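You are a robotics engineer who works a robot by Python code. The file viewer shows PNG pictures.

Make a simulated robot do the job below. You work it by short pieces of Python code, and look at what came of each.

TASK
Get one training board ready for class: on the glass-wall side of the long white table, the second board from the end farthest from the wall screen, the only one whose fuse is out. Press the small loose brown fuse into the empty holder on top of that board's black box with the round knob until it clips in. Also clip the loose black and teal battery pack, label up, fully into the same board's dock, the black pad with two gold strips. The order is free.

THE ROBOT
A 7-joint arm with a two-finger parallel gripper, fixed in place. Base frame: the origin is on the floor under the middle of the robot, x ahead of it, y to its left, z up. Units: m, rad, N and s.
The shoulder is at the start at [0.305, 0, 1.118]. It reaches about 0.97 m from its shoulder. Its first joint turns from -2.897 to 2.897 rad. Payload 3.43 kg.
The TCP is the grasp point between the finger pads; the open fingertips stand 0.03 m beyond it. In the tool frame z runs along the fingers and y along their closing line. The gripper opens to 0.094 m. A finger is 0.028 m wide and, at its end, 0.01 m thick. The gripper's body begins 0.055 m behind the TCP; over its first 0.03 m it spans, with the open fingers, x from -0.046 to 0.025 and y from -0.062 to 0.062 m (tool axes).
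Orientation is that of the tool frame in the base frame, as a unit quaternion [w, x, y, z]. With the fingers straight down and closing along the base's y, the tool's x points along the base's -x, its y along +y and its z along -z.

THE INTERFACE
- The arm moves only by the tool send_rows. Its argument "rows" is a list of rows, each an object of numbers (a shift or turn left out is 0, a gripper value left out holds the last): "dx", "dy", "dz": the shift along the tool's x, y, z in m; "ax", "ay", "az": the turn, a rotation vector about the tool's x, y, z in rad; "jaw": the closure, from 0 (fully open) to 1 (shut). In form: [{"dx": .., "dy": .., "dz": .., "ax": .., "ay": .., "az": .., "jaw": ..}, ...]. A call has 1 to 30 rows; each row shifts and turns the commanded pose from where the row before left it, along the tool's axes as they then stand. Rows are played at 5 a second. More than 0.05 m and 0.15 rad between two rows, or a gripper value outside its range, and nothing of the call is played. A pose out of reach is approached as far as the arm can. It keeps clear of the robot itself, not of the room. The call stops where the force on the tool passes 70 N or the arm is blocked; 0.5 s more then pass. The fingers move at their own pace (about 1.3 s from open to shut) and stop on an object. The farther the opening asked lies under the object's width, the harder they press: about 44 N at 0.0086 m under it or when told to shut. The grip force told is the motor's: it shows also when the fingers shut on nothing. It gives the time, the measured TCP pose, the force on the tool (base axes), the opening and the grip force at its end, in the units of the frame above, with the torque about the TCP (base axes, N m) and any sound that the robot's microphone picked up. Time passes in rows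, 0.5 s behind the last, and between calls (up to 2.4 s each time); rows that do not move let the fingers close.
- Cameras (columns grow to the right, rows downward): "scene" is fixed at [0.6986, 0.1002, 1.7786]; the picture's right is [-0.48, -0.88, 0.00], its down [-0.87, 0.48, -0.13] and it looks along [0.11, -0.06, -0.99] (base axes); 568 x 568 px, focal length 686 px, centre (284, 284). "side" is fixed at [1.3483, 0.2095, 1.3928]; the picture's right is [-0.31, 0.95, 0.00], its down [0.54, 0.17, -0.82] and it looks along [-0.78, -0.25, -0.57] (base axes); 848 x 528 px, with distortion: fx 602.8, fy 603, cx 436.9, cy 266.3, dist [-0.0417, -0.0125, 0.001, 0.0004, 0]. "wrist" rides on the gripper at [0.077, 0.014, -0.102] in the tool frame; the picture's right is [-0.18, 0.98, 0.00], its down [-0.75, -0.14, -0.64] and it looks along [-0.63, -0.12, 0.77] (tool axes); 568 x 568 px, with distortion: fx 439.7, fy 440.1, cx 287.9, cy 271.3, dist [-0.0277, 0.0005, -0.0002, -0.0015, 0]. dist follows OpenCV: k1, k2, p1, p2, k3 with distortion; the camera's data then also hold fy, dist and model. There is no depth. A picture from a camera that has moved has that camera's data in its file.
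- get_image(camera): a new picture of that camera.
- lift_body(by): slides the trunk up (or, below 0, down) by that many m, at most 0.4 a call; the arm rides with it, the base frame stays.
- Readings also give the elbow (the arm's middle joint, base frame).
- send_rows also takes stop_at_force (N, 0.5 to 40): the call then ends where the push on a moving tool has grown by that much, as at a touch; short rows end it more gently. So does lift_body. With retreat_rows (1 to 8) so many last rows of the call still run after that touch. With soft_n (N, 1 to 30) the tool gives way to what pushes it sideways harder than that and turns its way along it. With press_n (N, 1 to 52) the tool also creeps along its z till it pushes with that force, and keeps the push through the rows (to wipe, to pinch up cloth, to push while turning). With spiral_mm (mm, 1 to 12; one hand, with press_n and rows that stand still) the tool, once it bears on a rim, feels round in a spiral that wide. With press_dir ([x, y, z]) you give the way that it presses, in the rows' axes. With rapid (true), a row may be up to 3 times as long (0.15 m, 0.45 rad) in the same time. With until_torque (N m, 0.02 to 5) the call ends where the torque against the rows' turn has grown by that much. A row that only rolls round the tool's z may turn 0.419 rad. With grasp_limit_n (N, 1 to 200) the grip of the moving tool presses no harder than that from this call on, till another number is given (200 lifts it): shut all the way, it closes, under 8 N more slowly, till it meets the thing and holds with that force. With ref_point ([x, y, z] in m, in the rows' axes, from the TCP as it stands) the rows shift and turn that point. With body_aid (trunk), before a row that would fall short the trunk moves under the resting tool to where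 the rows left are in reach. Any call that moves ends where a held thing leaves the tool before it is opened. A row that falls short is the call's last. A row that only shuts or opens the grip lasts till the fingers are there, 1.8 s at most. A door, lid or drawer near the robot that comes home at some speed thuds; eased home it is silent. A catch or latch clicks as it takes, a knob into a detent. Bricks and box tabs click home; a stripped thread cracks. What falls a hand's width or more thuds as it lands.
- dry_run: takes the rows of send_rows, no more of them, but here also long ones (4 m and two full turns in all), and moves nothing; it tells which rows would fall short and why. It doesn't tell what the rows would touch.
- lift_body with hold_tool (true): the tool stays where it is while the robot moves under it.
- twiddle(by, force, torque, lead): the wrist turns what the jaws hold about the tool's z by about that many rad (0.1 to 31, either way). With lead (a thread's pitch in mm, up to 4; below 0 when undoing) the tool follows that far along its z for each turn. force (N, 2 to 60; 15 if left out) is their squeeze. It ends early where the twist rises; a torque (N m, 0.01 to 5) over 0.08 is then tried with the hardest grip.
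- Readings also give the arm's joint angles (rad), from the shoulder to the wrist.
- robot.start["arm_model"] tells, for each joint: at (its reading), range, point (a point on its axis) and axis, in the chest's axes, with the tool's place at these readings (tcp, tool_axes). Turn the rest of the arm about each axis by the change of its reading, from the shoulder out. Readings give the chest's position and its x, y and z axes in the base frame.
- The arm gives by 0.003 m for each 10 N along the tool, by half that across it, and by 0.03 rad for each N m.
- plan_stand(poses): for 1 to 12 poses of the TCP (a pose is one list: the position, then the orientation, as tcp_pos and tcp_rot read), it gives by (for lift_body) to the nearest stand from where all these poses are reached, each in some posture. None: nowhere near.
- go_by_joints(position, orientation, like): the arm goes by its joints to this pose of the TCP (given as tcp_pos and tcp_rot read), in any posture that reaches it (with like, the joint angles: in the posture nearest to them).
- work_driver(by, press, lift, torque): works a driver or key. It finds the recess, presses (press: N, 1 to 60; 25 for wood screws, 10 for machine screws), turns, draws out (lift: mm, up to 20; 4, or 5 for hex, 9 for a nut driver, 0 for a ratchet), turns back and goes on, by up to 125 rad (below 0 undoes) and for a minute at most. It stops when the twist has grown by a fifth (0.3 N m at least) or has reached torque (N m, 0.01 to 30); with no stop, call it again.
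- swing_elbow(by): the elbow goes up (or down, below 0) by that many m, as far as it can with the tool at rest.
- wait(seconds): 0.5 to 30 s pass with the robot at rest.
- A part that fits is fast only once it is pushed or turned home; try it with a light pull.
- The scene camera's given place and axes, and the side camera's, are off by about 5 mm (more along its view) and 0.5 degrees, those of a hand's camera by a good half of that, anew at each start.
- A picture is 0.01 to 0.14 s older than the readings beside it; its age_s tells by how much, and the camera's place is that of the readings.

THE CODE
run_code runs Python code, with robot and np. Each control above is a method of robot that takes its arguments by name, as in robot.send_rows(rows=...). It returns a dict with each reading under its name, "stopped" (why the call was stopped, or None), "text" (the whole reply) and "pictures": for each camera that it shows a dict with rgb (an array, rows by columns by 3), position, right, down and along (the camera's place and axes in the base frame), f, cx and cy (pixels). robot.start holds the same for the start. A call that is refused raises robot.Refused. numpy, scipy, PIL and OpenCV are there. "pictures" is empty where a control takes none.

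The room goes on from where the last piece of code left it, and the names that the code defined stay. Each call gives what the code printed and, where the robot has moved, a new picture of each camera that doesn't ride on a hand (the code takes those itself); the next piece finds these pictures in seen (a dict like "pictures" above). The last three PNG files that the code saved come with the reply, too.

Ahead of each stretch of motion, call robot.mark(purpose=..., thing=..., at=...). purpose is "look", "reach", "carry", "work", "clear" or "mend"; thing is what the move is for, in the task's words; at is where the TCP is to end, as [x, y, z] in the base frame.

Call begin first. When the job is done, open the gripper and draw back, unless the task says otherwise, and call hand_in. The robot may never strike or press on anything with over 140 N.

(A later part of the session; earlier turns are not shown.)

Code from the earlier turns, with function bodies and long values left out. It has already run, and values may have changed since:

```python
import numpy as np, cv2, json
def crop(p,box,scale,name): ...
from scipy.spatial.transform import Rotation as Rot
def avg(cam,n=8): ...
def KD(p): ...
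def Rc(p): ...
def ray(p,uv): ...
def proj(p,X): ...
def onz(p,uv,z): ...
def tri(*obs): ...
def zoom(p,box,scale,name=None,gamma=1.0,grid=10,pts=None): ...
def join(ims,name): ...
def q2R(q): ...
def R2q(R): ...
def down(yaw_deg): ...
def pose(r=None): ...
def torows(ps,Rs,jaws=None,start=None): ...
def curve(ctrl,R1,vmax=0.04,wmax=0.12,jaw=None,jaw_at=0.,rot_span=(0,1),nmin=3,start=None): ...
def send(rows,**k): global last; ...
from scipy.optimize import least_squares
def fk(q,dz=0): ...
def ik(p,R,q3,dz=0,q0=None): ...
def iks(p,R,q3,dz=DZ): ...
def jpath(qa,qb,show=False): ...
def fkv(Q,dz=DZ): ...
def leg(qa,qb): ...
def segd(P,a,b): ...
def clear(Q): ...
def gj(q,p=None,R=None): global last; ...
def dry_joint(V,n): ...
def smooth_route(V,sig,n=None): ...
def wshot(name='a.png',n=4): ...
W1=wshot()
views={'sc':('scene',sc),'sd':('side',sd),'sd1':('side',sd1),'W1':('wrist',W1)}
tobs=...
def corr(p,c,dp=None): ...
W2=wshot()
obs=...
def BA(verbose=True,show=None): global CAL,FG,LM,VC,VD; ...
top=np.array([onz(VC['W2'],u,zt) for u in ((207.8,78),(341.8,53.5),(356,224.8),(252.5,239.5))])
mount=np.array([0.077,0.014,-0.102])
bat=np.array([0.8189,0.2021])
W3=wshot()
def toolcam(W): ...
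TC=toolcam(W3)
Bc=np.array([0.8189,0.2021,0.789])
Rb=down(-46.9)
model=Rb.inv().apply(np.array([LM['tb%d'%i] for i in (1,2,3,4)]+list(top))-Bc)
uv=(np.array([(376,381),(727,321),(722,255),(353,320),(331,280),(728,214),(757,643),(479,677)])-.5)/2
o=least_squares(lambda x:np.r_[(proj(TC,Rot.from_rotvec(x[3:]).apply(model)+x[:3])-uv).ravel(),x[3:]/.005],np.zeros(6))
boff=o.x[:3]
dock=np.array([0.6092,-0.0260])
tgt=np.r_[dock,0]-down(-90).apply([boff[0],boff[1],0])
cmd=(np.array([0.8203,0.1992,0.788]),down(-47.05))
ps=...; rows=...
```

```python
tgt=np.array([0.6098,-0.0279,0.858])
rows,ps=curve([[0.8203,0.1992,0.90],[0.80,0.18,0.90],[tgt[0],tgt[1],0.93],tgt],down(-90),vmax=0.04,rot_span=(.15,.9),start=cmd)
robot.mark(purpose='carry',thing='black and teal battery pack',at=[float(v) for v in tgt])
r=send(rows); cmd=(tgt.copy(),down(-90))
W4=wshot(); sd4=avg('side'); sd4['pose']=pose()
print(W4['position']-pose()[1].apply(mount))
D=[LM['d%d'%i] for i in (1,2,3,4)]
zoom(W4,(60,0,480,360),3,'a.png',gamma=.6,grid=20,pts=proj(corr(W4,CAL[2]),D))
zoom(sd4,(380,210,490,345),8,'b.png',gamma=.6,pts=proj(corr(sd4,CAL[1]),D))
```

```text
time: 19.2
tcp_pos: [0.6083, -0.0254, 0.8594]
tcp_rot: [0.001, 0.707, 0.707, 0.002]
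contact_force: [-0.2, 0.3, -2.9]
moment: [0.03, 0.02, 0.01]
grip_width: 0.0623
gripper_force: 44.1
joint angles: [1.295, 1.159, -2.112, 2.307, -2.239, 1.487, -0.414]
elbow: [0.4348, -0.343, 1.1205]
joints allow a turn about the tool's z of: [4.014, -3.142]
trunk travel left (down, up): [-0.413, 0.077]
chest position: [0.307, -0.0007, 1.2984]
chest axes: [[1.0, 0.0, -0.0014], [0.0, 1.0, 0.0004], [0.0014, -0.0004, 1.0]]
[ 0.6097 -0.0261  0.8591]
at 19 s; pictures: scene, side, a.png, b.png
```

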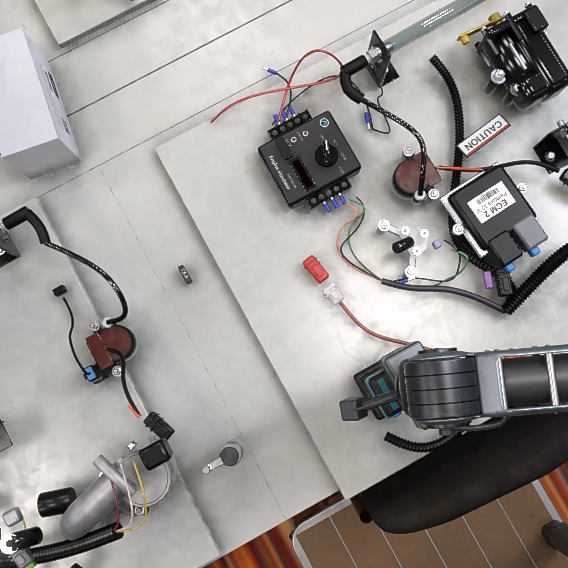

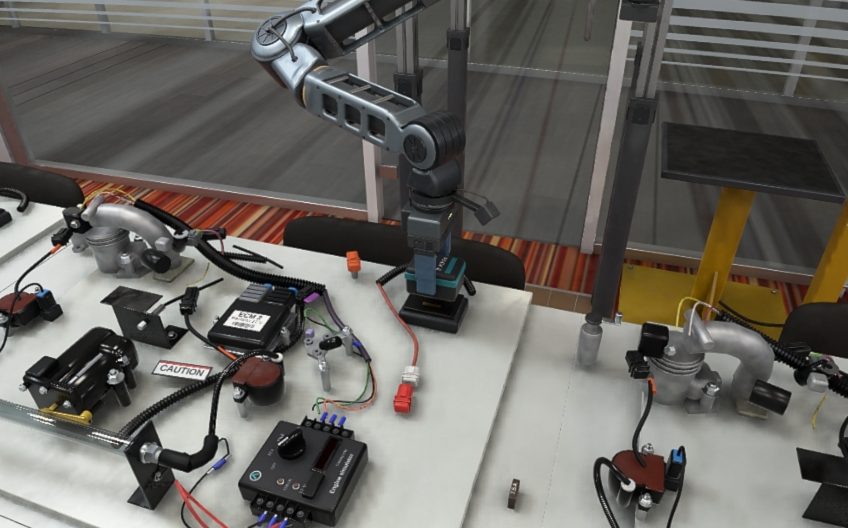

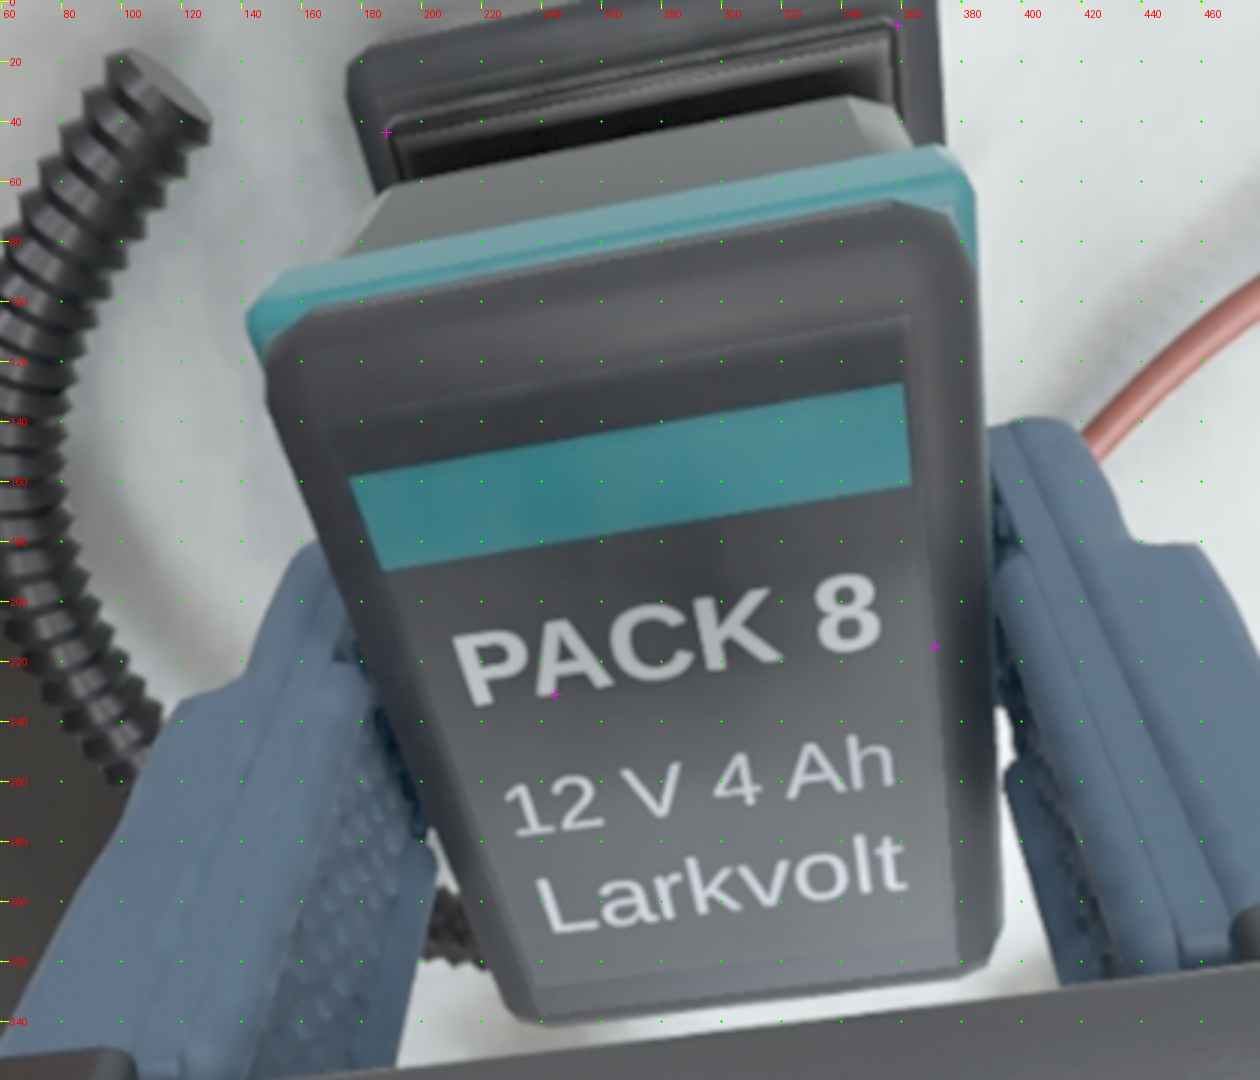

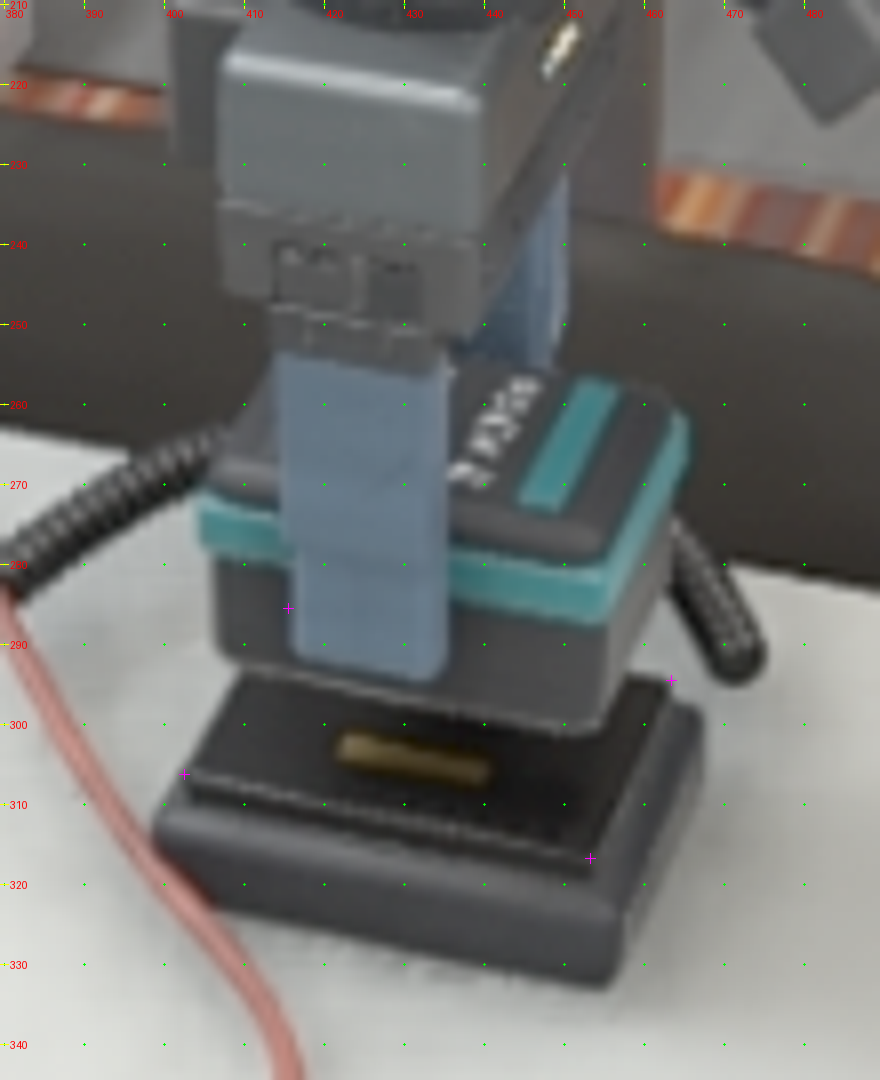

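```python
views['W4']=('wrist',W4);views['sd4']=('side',sd4)
obs+=[('W4','d4',(188.5,41),1.2),('W4','d1',(358.5,7.5),1.2),
('W4','c1',(187.7,190),.5),('W4','c2',(363.4,161),.5),('W4','c3',(360.7,127),.5),('W4','c4',(176,159),.5),
('sd4','c1',(452.7,256.3),.5),('sd4','c2',(443.9,272.2),.5),('sd4','c3',(448.8,273.4),.5),('sd4','c4',(457.3,257.4),.5)]
BA(show=('c','d','g','h','f'))
TC=toolcam(W4)
uv=np.array([(187.7,190),(363.4,161),(360.7,127),(176,159),(165.5,139.5),(363,105),(378.5,321.5),(239.5,338)])
o=least_squares(lambda x:np.r_[(proj(TC,Rot.from_rotvec(x[3:]).apply(model)+x[:3])-uv).ravel(),x[3:]/.005],np.zeros(6));print(o.x)
print('pad',onz(TC,(188.5,41),.0737),onz(TC,(358.5,7.5),.0737))
print('bat bottom',onz(TC,(188,61.5),.048),onz(TC,(342,31.5),.048))
print('bat band',onz(TC,(141.5,106),.009),onz(TC,(385,62),.009))
q=VC['sd4']
print('side: bat bottom',onz(q,(406.3,291.8),.811),onz(q,(455,301.3),.811),'pad',onz(q,(402.7,306.4),.7855),onz(q,(453.6,316.9),.7855))
```

```text
sc rms 0.18 None []
sd rms 0.13 None []
W1 rms 0.18 [-0.0002  0.0001  0.0001  0.     -0.0001 -0.    ] []
W2 rms 0.13 [ 0.0002 -0.0003  0.      0.0001  0.0003  0.0002] []
W4 rms 0.1 [ 0.     -0.0001 -0.0001 -0.0001  0.      0.    ] []
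sd4 rms 0.12 None []
[[-0.0021  0.0007 -0.0005  0.0017  0.0048 -0.0023]
 [ 0.0029  0.0003 -0.0017  0.0019 -0.0046 -0.0024]
 [-0.0014  0.0017  0.0042 -0.0003 -0.0004  0.0045]] [-0.0002  0.0008 -0.    ]
c1 [ 0.5874 -0.0013  0.8633] [1.2 1.3 2.3]
c2 [ 0.6306 -0.0024  0.8613] [0.8 1.1 1.7]
c3 [0.6307 0.0058 0.8607] [0.8 1.  1.8]
c4 [0.5869 0.0065 0.8622] [1.3 1.2 2.3]
d1 [0.6406 0.017  0.7858] [0.8 0.9 2.3]
d2 [ 0.6397 -0.0686  0.7856] [1.5 1.5 2.8]
d3 [ 0.5792 -0.0674  0.7847] [1.7 1.6 3. ]
d4 [0.5794 0.0171 0.7849] [1.2 1.  2.9]
f7+ [0.9138 0.1729 0.7607] [1.2 1.  2. ]
f7- [0.9142 0.1649 0.7602] [1.2 1.  2. ]
fA+ [0.886  0.1729 0.761 ] [0.9 0.9 1.5]
fA- [0.8861 0.1651 0.7604] [0.9 0.9 1.5]
fb7+ [0.9135 0.173  0.7397] [1.1 1.  1.6]
fusetop [0.8998 0.1688 0.7601] [1.  0.9 1.6]
gold1 [ 0.6214 -0.0258  0.7861] [1.1 1.1 2.1]
gold2 [ 0.5974 -0.0257  0.786 ] [1.2 1.2 2.2]
h1 [ 1.0043 -0.0441  0.7945] [1.5 1.5 2.3]
h2 [ 1.0043 -0.0568  0.7944] [1.5 1.5 2.3]
h3 [ 0.9721 -0.0572  0.7943] [1.4 1.5 2.3]
h4 [ 0.9724 -0.0449  0.7941] [1.4 1.5 2.3]
[ 0.0017 -0.0014 -0.0015 -0.0016 -0.0034 -0.003 ]
pad [ 0.0432 -0.0304  0.0737] [0.0429 0.0307 0.0737]
bat bottom [ 0.042  -0.0262  0.048 ] [0.0418 0.0224 0.048 ]
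bat band [ 0.0425 -0.0308  0.009 ] [0.042  0.0288 0.009 ]
side: bat bottom [ 0.6325 -0.064   0.811 ] [0.6327 0.0169 0.811 ] pad [ 0.6395 -0.0684  0.7855] [0.6402 0.0172 0.7855]
at 19 s; pictures: none, as the robot has not moved
```

```python
robot.mark(purpose='carry',thing='black and teal battery pack',at=[0.6105,-0.0270,0.832])
rows=[{'dx':-.0006,'dy':.0008,'dz':.008},{'dx':-.0004,'dy':.0005,'dz':.008},{'dz':.005}]+[{'dz':.002}]*7
r=send(rows,stop_at_force=6)
W5=wshot(); sd5=avg('side')
print(W5['position']-pose()[1].apply(mount))
join([zoom(W5,(120,0,420,300),3,gamma=.6,grid=20),zoom(sd5,(380,230,490,345),8,gamma=.6)],'a.png')
```

```text
time: 21.2
tcp_pos: [0.6089, -0.0272, 0.8376]
tcp_rot: [0.002, 0.707, 0.707, 0.001]
contact_force: [-0.4, -1.0, -3.1]
moment: [-0.07, -0.01, 0.0]
grip_width: 0.0623
gripper_force: 43.7
joint angles: [1.3, 1.133, -2.147, 2.262, -2.278, 1.459, -0.435]
elbow: [0.4294, -0.3359, 1.1067]
joints allow a turn about the tool's z of: [4.189, -3.142]
trunk travel left (down, up): [-0.414, 0.076]
chest position: [0.306, -0.0002, 1.2975]
chest axes: [[1.0, 0.0, -0.0014], [0.0, 1.0, 0.0004], [0.0014, -0.0004, 1.0]]
stopped in row 6: the force on the tool changed by as much as was asked; the commanded pose now lies on the row's line, as far along as the tool got
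[ 0.6098 -0.0272  0.836 ]
at 21 s; pictures: scene, side, a.png
```

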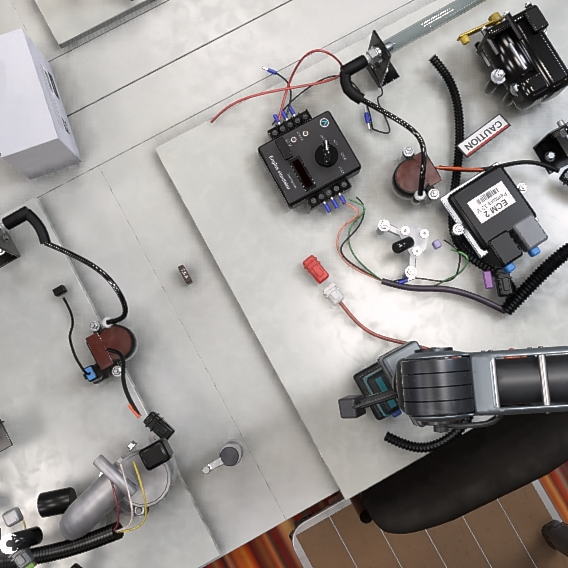

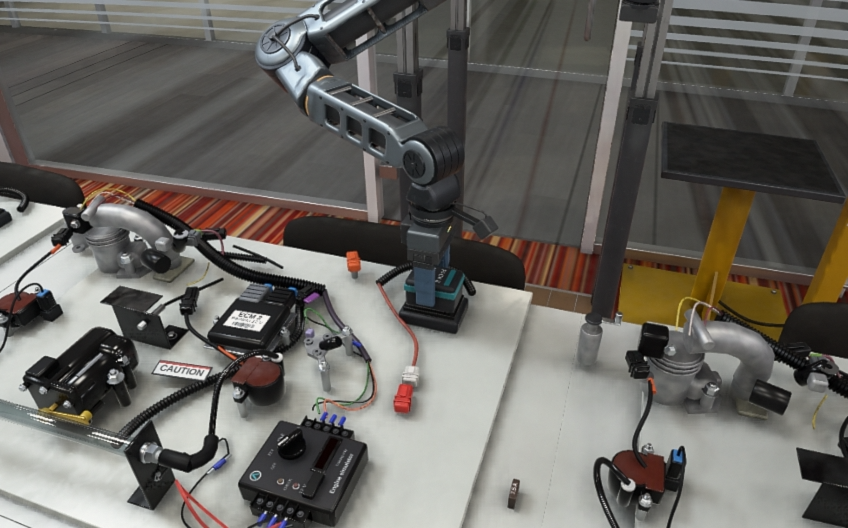

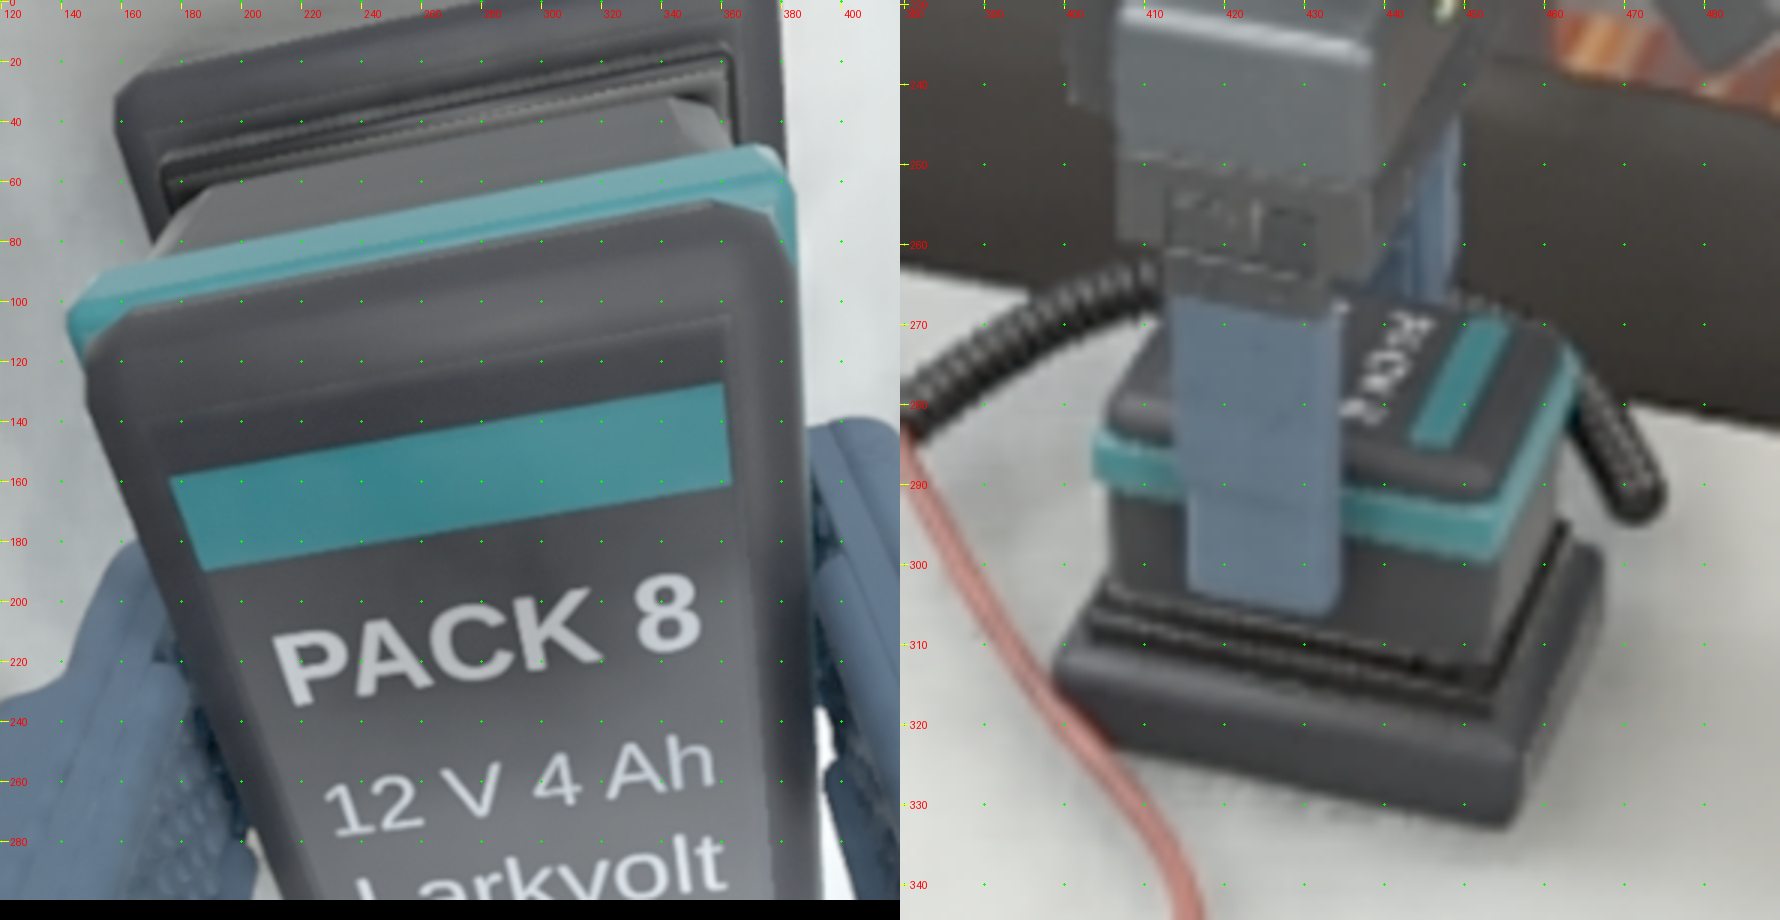

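```python
zoom(W5,(150,0,390,100),7,'a.png',gamma=.55,grid=10)
for z in (.050,.052): print('pad',onz(TC,(172.5,53.5),z),onz(TC,(364.3,15.5),z))
print('bat bottom',onz(TC,(188,61.5),.048),onz(TC,(342,31.5),.048),onz(TC,(354,34.5),.048))
```

```text
pad [ 0.0448 -0.0308  0.05  ] [0.0446 0.0297 0.05  ]
pad [ 0.0444 -0.0314  0.052 ] [0.0442 0.0299 0.052 ]
bat bottom [ 0.042  -0.0262  0.048 ] [0.0418 0.0224 0.048 ] [0.0404 0.0259 0.048 ]
at 21 s; pictures: a.png
```

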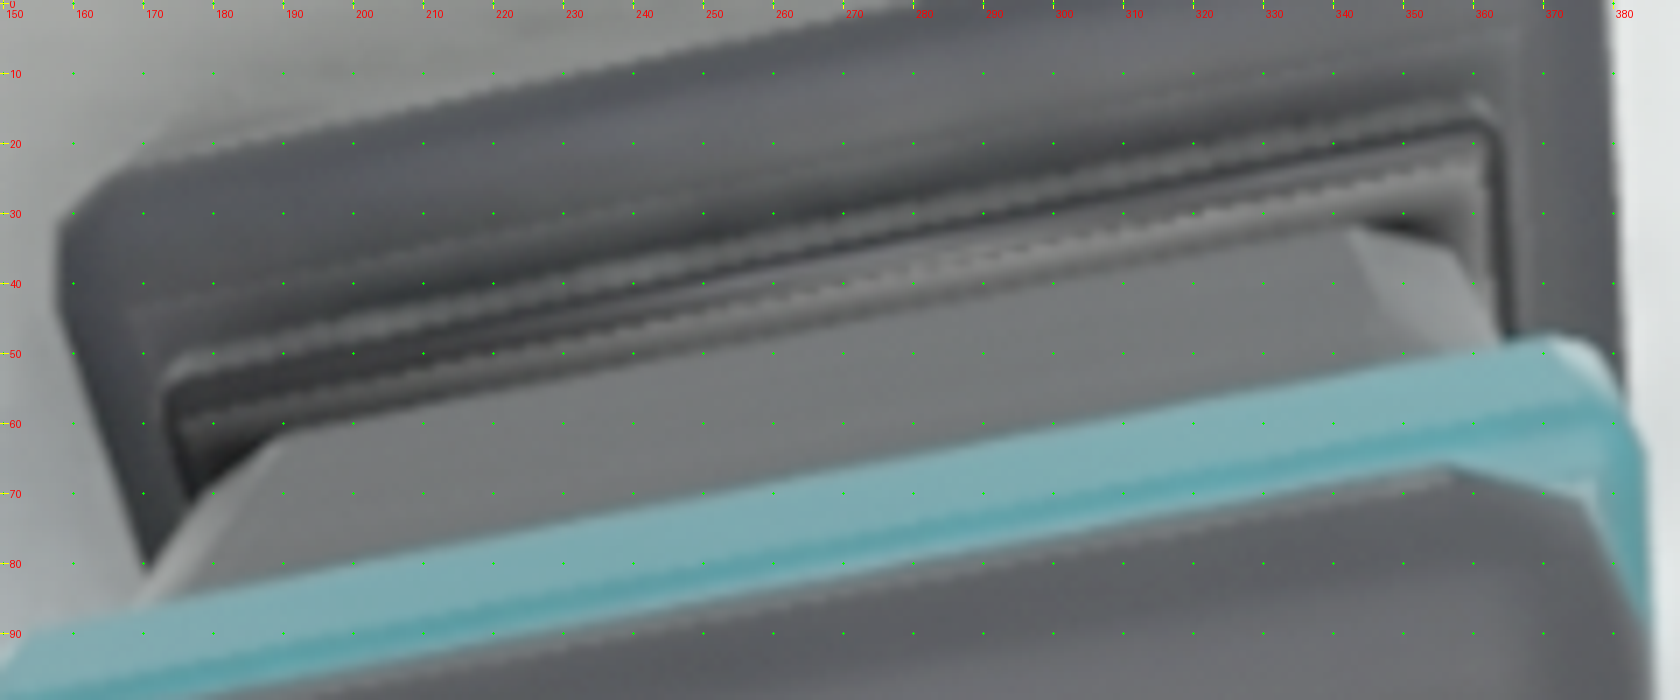

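```python
robot.mark(purpose='work',thing='black and teal battery pack',at=[0.6100,-0.0270,0.830])
r=send([{'dy':.0008,'dz':.001}]+[{}]*6,press_n=30)
W6=wshot(); sd6=avg('side')
print(W6['position']-pose()[1].apply(mount))
join([zoom(W6,(120,0,420,300),3,gamma=.6,grid=20),zoom(sd6,(380,230,490,345),8,gamma=.6)],'a.png')
```

```text
time: 22.8
tcp_pos: [0.6086, -0.0273, 0.8346]
tcp_rot: [0.0, 0.708, 0.706, 0.0]
contact_force: [-3.9, -5.2, 26.4]
mean force: [-3.19, -5.35, 24.5]
moment: [-0.23, -0.14, -0.11]
grip_width: 0.0623
gripper_force: 43.6
joint angles: [1.297, 1.133, -2.149, 2.255, -2.272, 1.454, -0.438]
elbow: [0.4357, -0.3358, 1.109]
joints allow a turn about the tool's z of: [4.189, -3.142]
trunk travel left (down, up): [-0.414, 0.076]
chest position: [0.3061, -0.0012, 1.2978]
chest axes: [[1.0, 0.0, -0.0007], [0.0, 1.0, 0.0005], [0.0007, -0.0005, 1.0]]
heard: snap
[ 0.6112 -0.0264  0.8344]
at 23 s; pictures: scene, side, a.png
```

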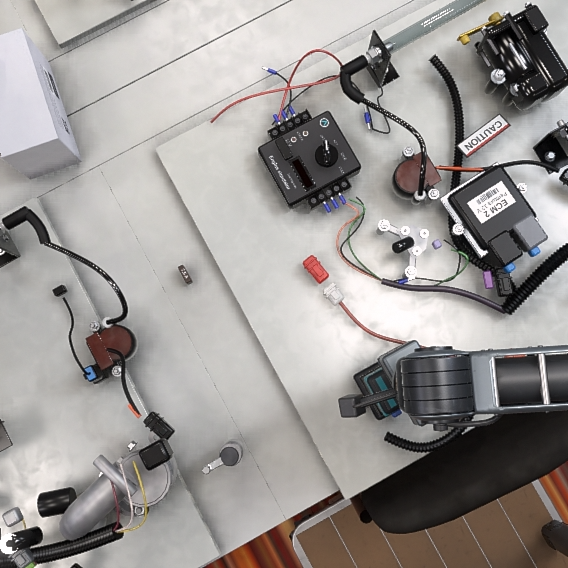

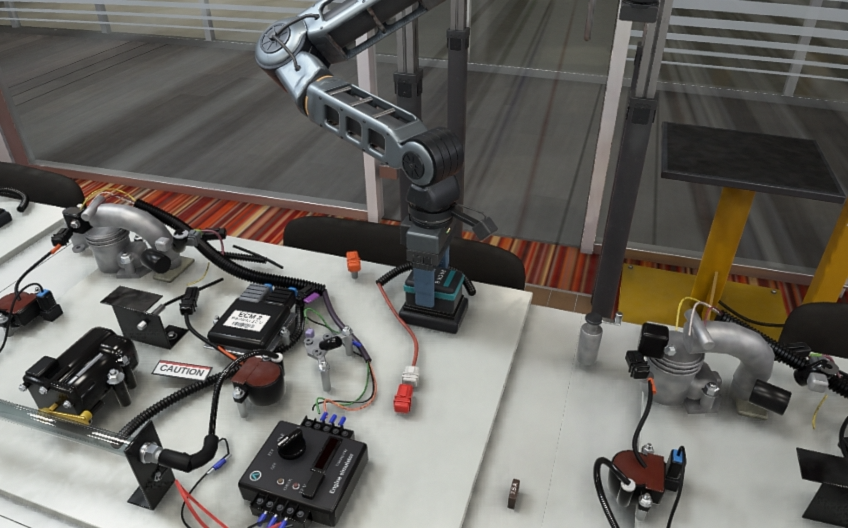

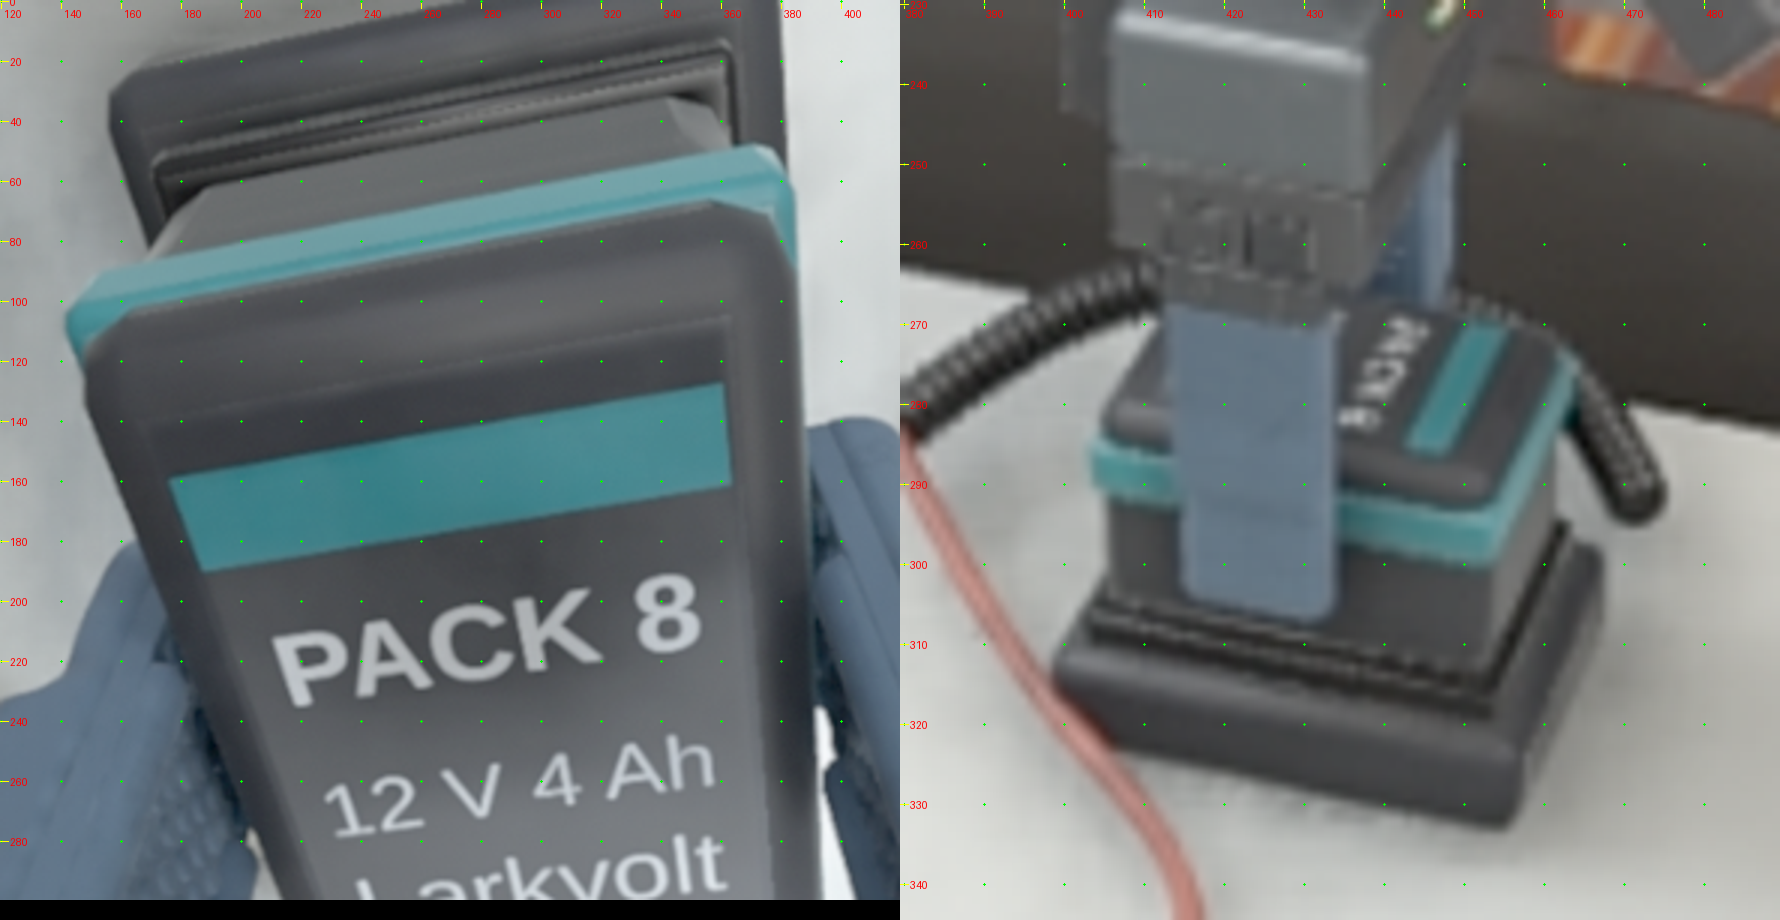

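```python
robot.mark(purpose='work',thing='black and teal battery pack',at=[0.6095,-0.0270,0.836])
r=send([{'dz':-.003},{'dz':-.003},{'dz':-.003},{},{},{}])
f=r['mean force'][2] if 'mean force' in r else r['contact_force'][2]
f=r['contact_force'][2]
if f>-9:
    d=float(np.clip((f+12)*0.0003,0.001,0.005))
    r=send([{'dz':-d/2},{'dz':-d/2},{},{},{}])
W7=wshot(); sd7=avg('side')
print(W7['position']-pose()[1].apply(mount))
join([zoom(W7,(120,0,420,300),3,gamma=.6,grid=20),zoom(sd7,(380,230,490,345),8,gamma=.6)],'a.png')
```

```text
time: 24.1
tcp_pos: [0.6086, -0.0273, 0.8346]
tcp_rot: [0.0, 0.708, 0.706, 0.0]
contact_force: [-0.8, -3.7, 0.4]
mean force: [-1.45, -3.8, 0.69]
moment: [0.24, 0.46, 0.12]
grip_width: 0.0623
gripper_force: 44.2
joint angles: [1.297, 1.136, -2.15, 2.257, -2.272, 1.452, -0.435]
elbow: [0.4325, -0.3327, 1.1115]
joints allow a turn about the tool's z of: [4.189, -3.142]
trunk travel left (down, up): [-0.414, 0.076]
chest position: [0.3059, -0.0004, 1.2961]
chest axes: [[1.0, 0.0, -0.0013], [0.0, 1.0, 0.0005], [0.0013, -0.0005, 1.0]]
time: 25.2
tcp_pos: [0.6086, -0.0273, 0.8346]
tcp_rot: [0.0, 0.708, 0.706, 0.0]
contact_force: [-1.3, -3.4, -10.8]
mean force: [-0.09, -2.71, -10.72]
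moment: [-0.09, -0.1, 0.03]
grip_width: 0.0623
gripper_force: 43.8
joint angles: [1.297, 1.138, -2.15, 2.258, -2.272, 1.452, -0.435]
elbow: [0.4325, -0.3327, 1.1115]
joints allow a turn about the tool's z of: [4.014, -3.142]
trunk travel left (down, up): [-0.414, 0.076]
chest position: [0.3062, -0.0004, 1.296]
chest axes: [[1.0, 0.0, -0.0015], [0.0, 1.0, 0.0005], [0.0015, -0.0005, 1.0]]
[ 0.6112 -0.0264  0.8344]
at 25 s; pictures: scene, side, a.png
```

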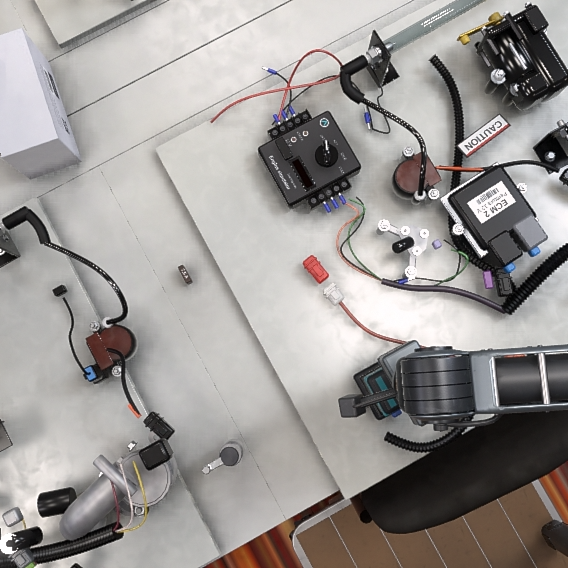

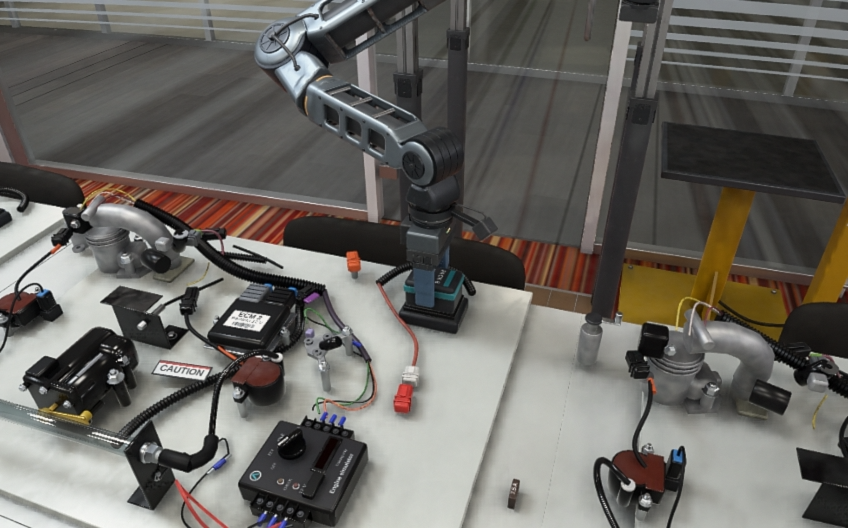

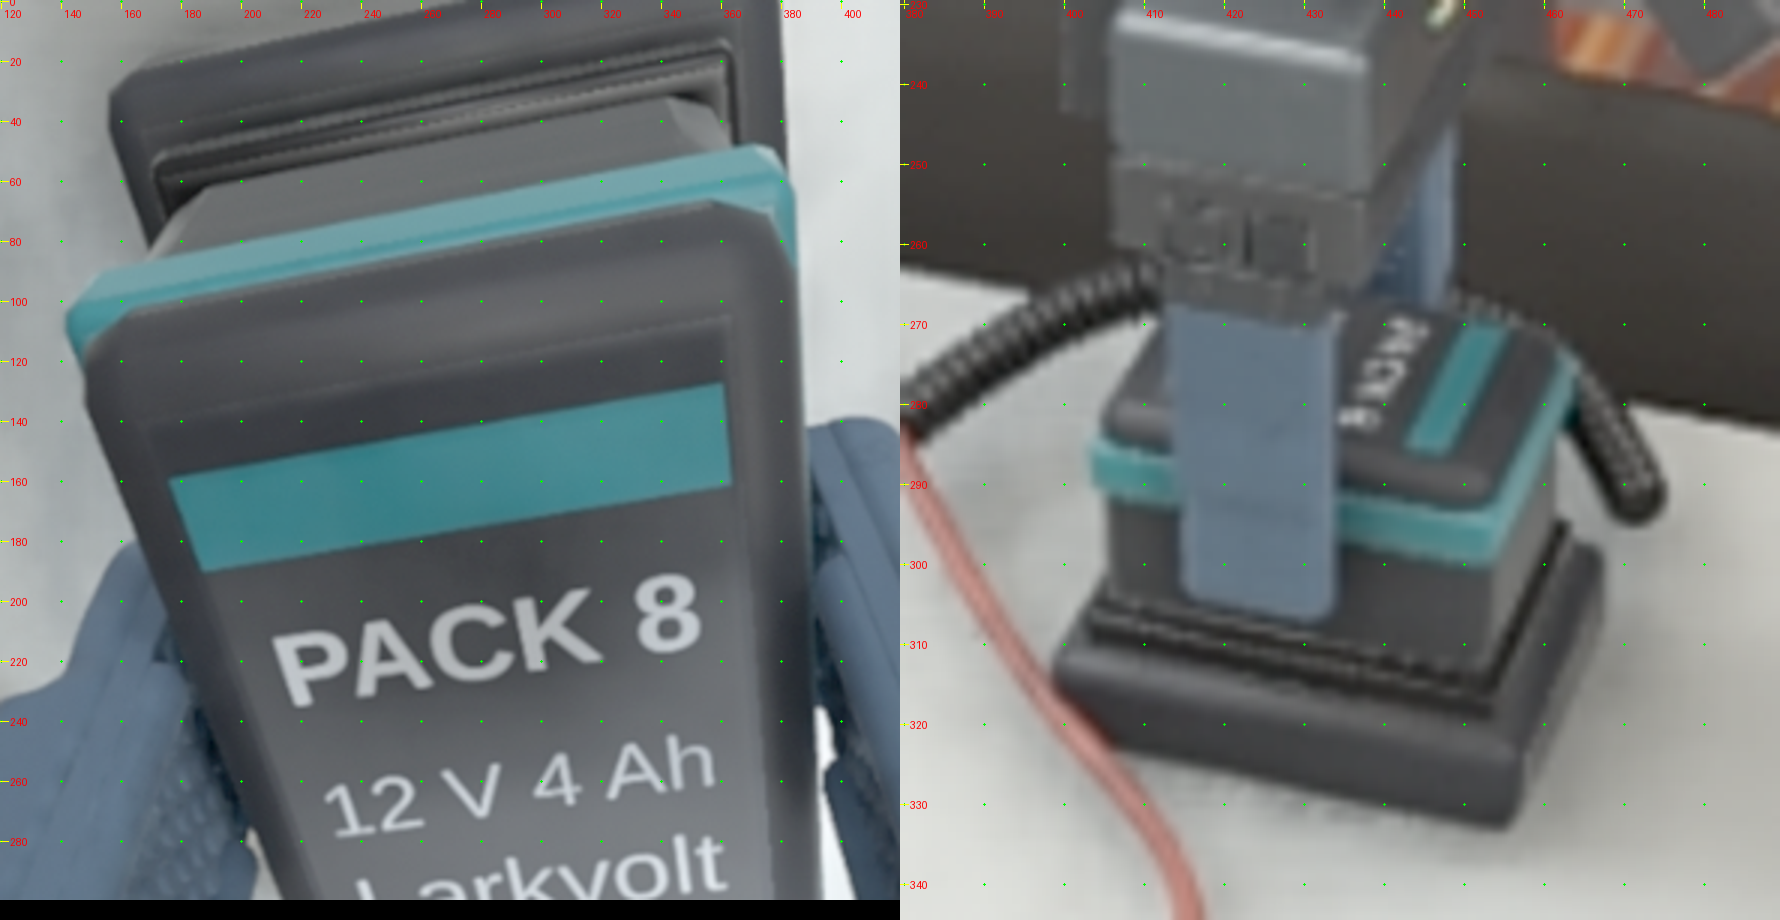

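```python
robot.mark(purpose='clear',thing='black and teal battery pack',at=[0.6098,-0.0268,0.885])
r=send([{'dz':.003,'jaw':0.1},{'jaw':0.1},{'dz':-.01},{'dz':-.02},{'dz':-.02}])
fuse=np.array([0.9000,0.1689])
st=((pose()[0]+np.array([0.6098,-0.0265,0.8852]))/2,down(-90.05))
tgt=np.array([*fuse,0.81])
rows,ps=curve([[0.63,-0.01,0.93],[*fuse,0.93],tgt],down(0),vmax=0.042,wmax=.14,jaw=0.62,jaw_at=.3,rot_span=(0,.95),start=st)
t=robot.dry_run(rows=rows)['text'];print(len(rows),t)
if t.startswith('every'):
    robot.mark(purpose='reach',thing='small brown fuse',at=[float(v) for v in tgt])
    r=send(rows);cmd=(tgt.copy(),down(0))
    W8=wshot(); sd8=avg('side');sd8['pose']=pose()
    print(W8['position']-pose()[1].apply(mount))
    keys=['fA+','fA-','f7+','f7-'];pp=proj(corr(W8,CAL[2]),[LM[k] for k in keys]);print(pp)
    zoom(W8,(210,80,390,260),6,'b.png',gamma=.7,pts=pp)
```

```text
time: 26.7
tcp_pos: [0.6082, -0.0277, 0.8853]
tcp_rot: [-0.001, 0.708, 0.706, 0.001]
contact_force: [-0.3, -0.3, 0.3]
moment: [-0.02, 0.0, 0.0]
grip_width: 0.0842
gripper_force: 0.0
joint angles: [1.29, 1.18, -2.059, 2.346, -2.185, 1.527, -0.401]
elbow: [0.4376, -0.3412, 1.1305]
joints allow a turn about the tool's z of: [3.84, -3.142]
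trunk travel left (down, up): [-0.414, 0.076]
chest position: [0.306, -0.0001, 1.2985]
chest axes: [[1.0, 0.0, -0.0013], [0.0, 1.0, 0.0004], [0.0013, -0.0004, 1.0]]
17 every row is in reach
time: 30.7
tcp_pos: [0.903, 0.1681, 0.8112]
tcp_rot: [0.001, 0.004, 1.0, -0.002]
contact_force: [0.4, 0.3, 0.6]
moment: [-0.04, -0.01, 0.02]
grip_width: 0.0354
gripper_force: 0.0
joint angles: [0.305, 1.22, -1.826, 1.161, -1.815, 1.208, -2.189]
elbow: [0.6753, -0.0759, 1.152]
joints allow a turn about the tool's z of: [5.585, -0.698]
trunk travel left (down, up): [-0.414, 0.076]
chest position: [0.3081, 0.0012, 1.298]
chest axes: [[1.0, 0.0001, -0.0017], [-0.0001, 1.0, -0.0002], [0.0017, 0.0002, 1.0]]
[0.9013 0.1693 0.8101]
[[294.7619 123.2358]
 [272.801  126.8555]
 [307.547  192.2582]
 [287.3422 195.8523]]
at 31 s; pictures: scene, side, a.png, b.png
```

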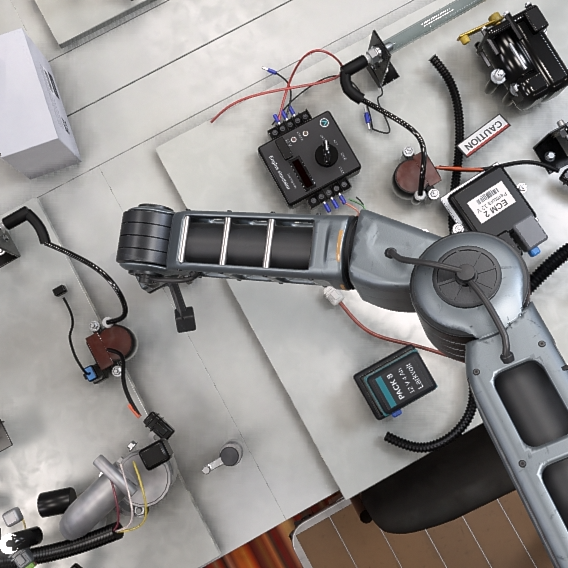

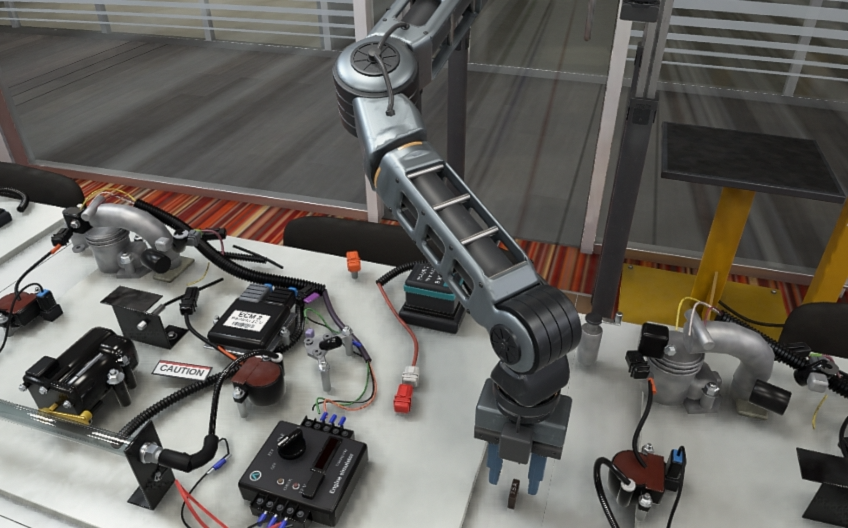

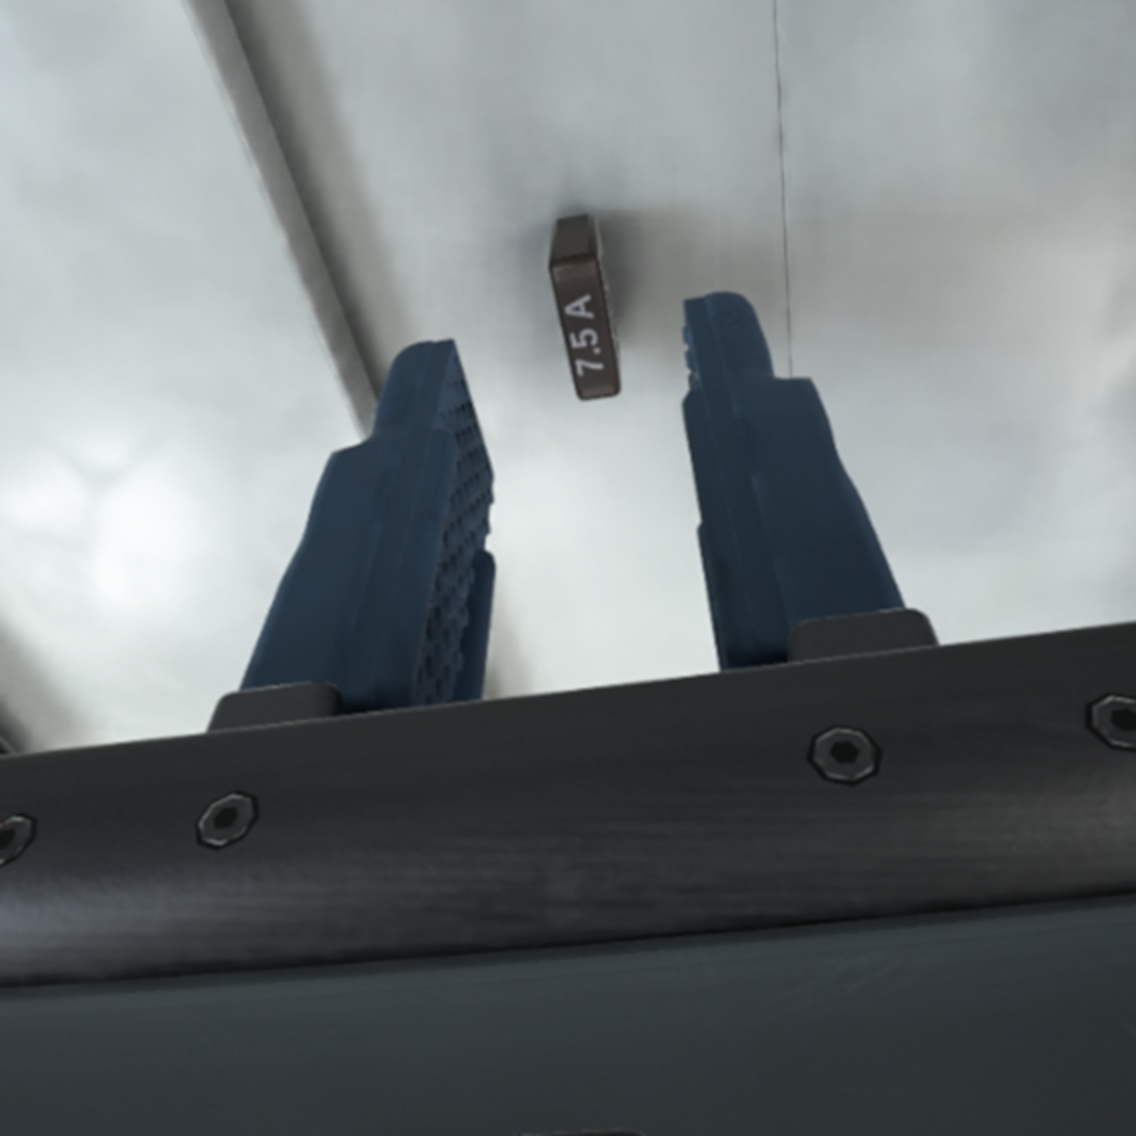

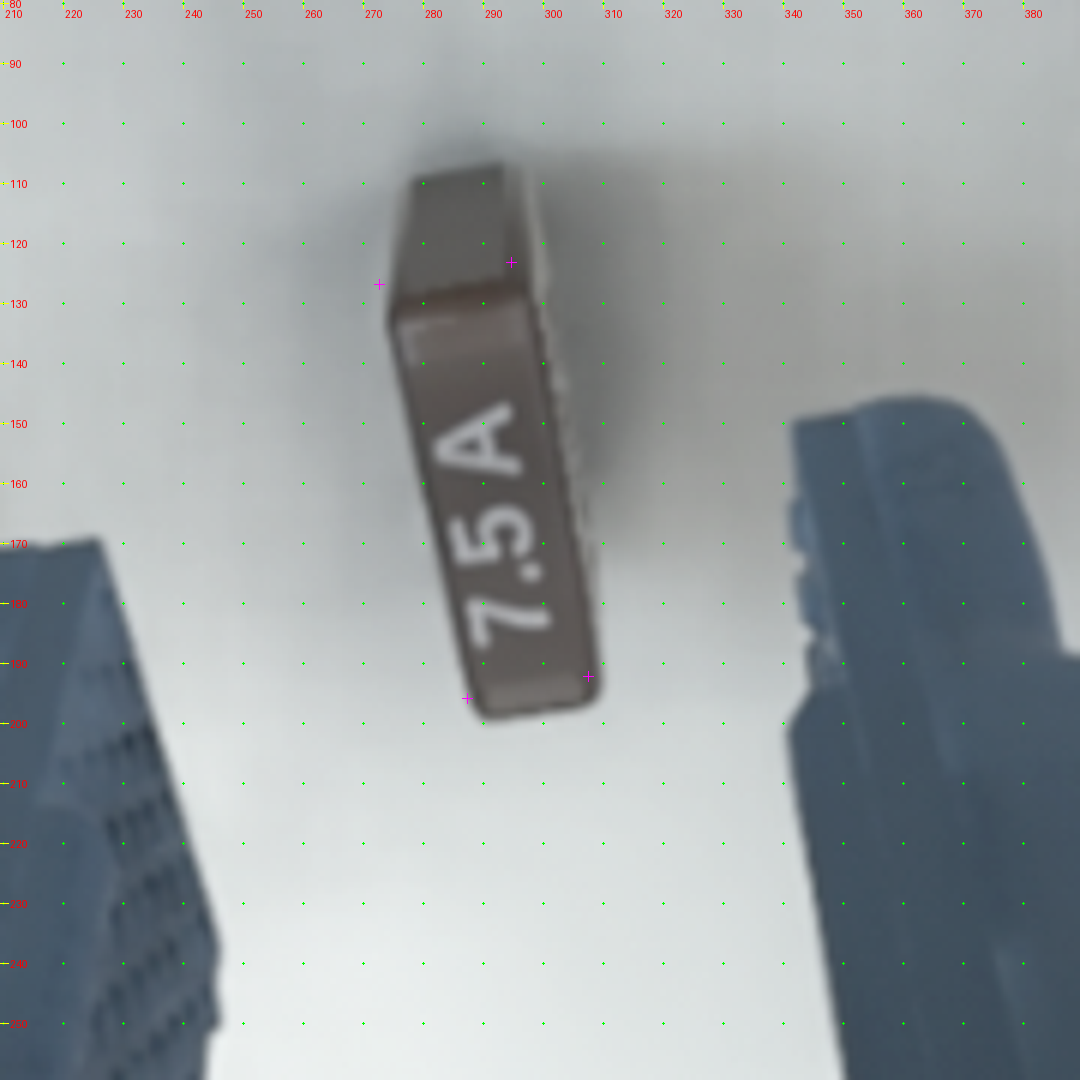

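```python
views['W8']=('wrist',W8)
fu=[(298,127.3),(274.3,131),(309.8,197),(289,200.3)]
obs+=[('W8',k,u,.8) for k,u in zip(['fA+','fA-','f7+','f7-'],fu)]
tobs+=[('W8',(1,1),.0354,(341.3,149.3),1.),('W8',(1,-1),.0354,(226.3,169),1.),('W8',(-1,-1),.0354,(246.3,237.5),1.5)]
BA(show=('h','f'))
TC=toolcam(W8)
X=np.array([onz(TC,u,.0505) for u in fu]);print(X,X.mean(0))
print('tips',onz(TC,(341.3,149.3),.03),onz(TC,(226.3,169),.03))
```

```text
sc rms 0.17 None []
sd rms 0.14 None []
W1 rms 0.21 [-0.0001  0.0002  0.0004  0.     -0.0003 -0.0001] []
W2 rms 0.19 [ 0.0006 -0.0001  0.0003  0.0001  0.0001  0.0002] []
W4 rms 0.09 [ 0.0002 -0.0001 -0.0001 -0.0001 -0.     -0.    ] []
sd4 rms 0.12 None []
W8 rms 0.21 [-0.0008 -0.0002 -0.0006 -0.      0.0001  0.    ] []
[[-0.002   0.0005 -0.0012  0.0014  0.0053 -0.002 ]
 [ 0.0028  0.0001 -0.0025  0.0017 -0.0046 -0.002 ]
 [-0.0018  0.0018  0.0039  0.0002 -0.0024  0.0038]] [-0.0002  0.0009  0.    ]
f7+ [0.9144 0.1732 0.7617] [1.  0.7 1.7]
f7- [0.9148 0.165  0.761 ] [1.  0.7 1.8]
fA+ [0.8864 0.1734 0.7619] [0.8 0.6 1.5]
fA- [0.8866 0.1652 0.7609] [0.8 0.7 1.5]
fb7+ [0.914  0.1732 0.7405] [0.9 0.8 1.6]
fusetop [0.9003 0.169  0.7608] [0.9 0.7 1.6]
h1 [ 1.0049 -0.0439  0.7951] [1.4 1.4 2.3]
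h2 [ 1.0048 -0.0566  0.7951] [1.4 1.4 2.3]
h3 [ 0.9726 -0.057   0.7949] [1.4 1.4 2.3]
h4 [ 0.9729 -0.0447  0.7948] [1.3 1.4 2.3]
[[ 0.0136  0.0041  0.0505]
 [ 0.0138 -0.0044  0.0505]
 [-0.0149  0.004   0.0505]
 [-0.0149 -0.0043  0.0505]] [-0.0006 -0.0001  0.0505]
tips [0.0124 0.0173 0.03  ] [ 0.0123 -0.02    0.03  ]
at 31 s; pictures: none, as the robot has not moved
```

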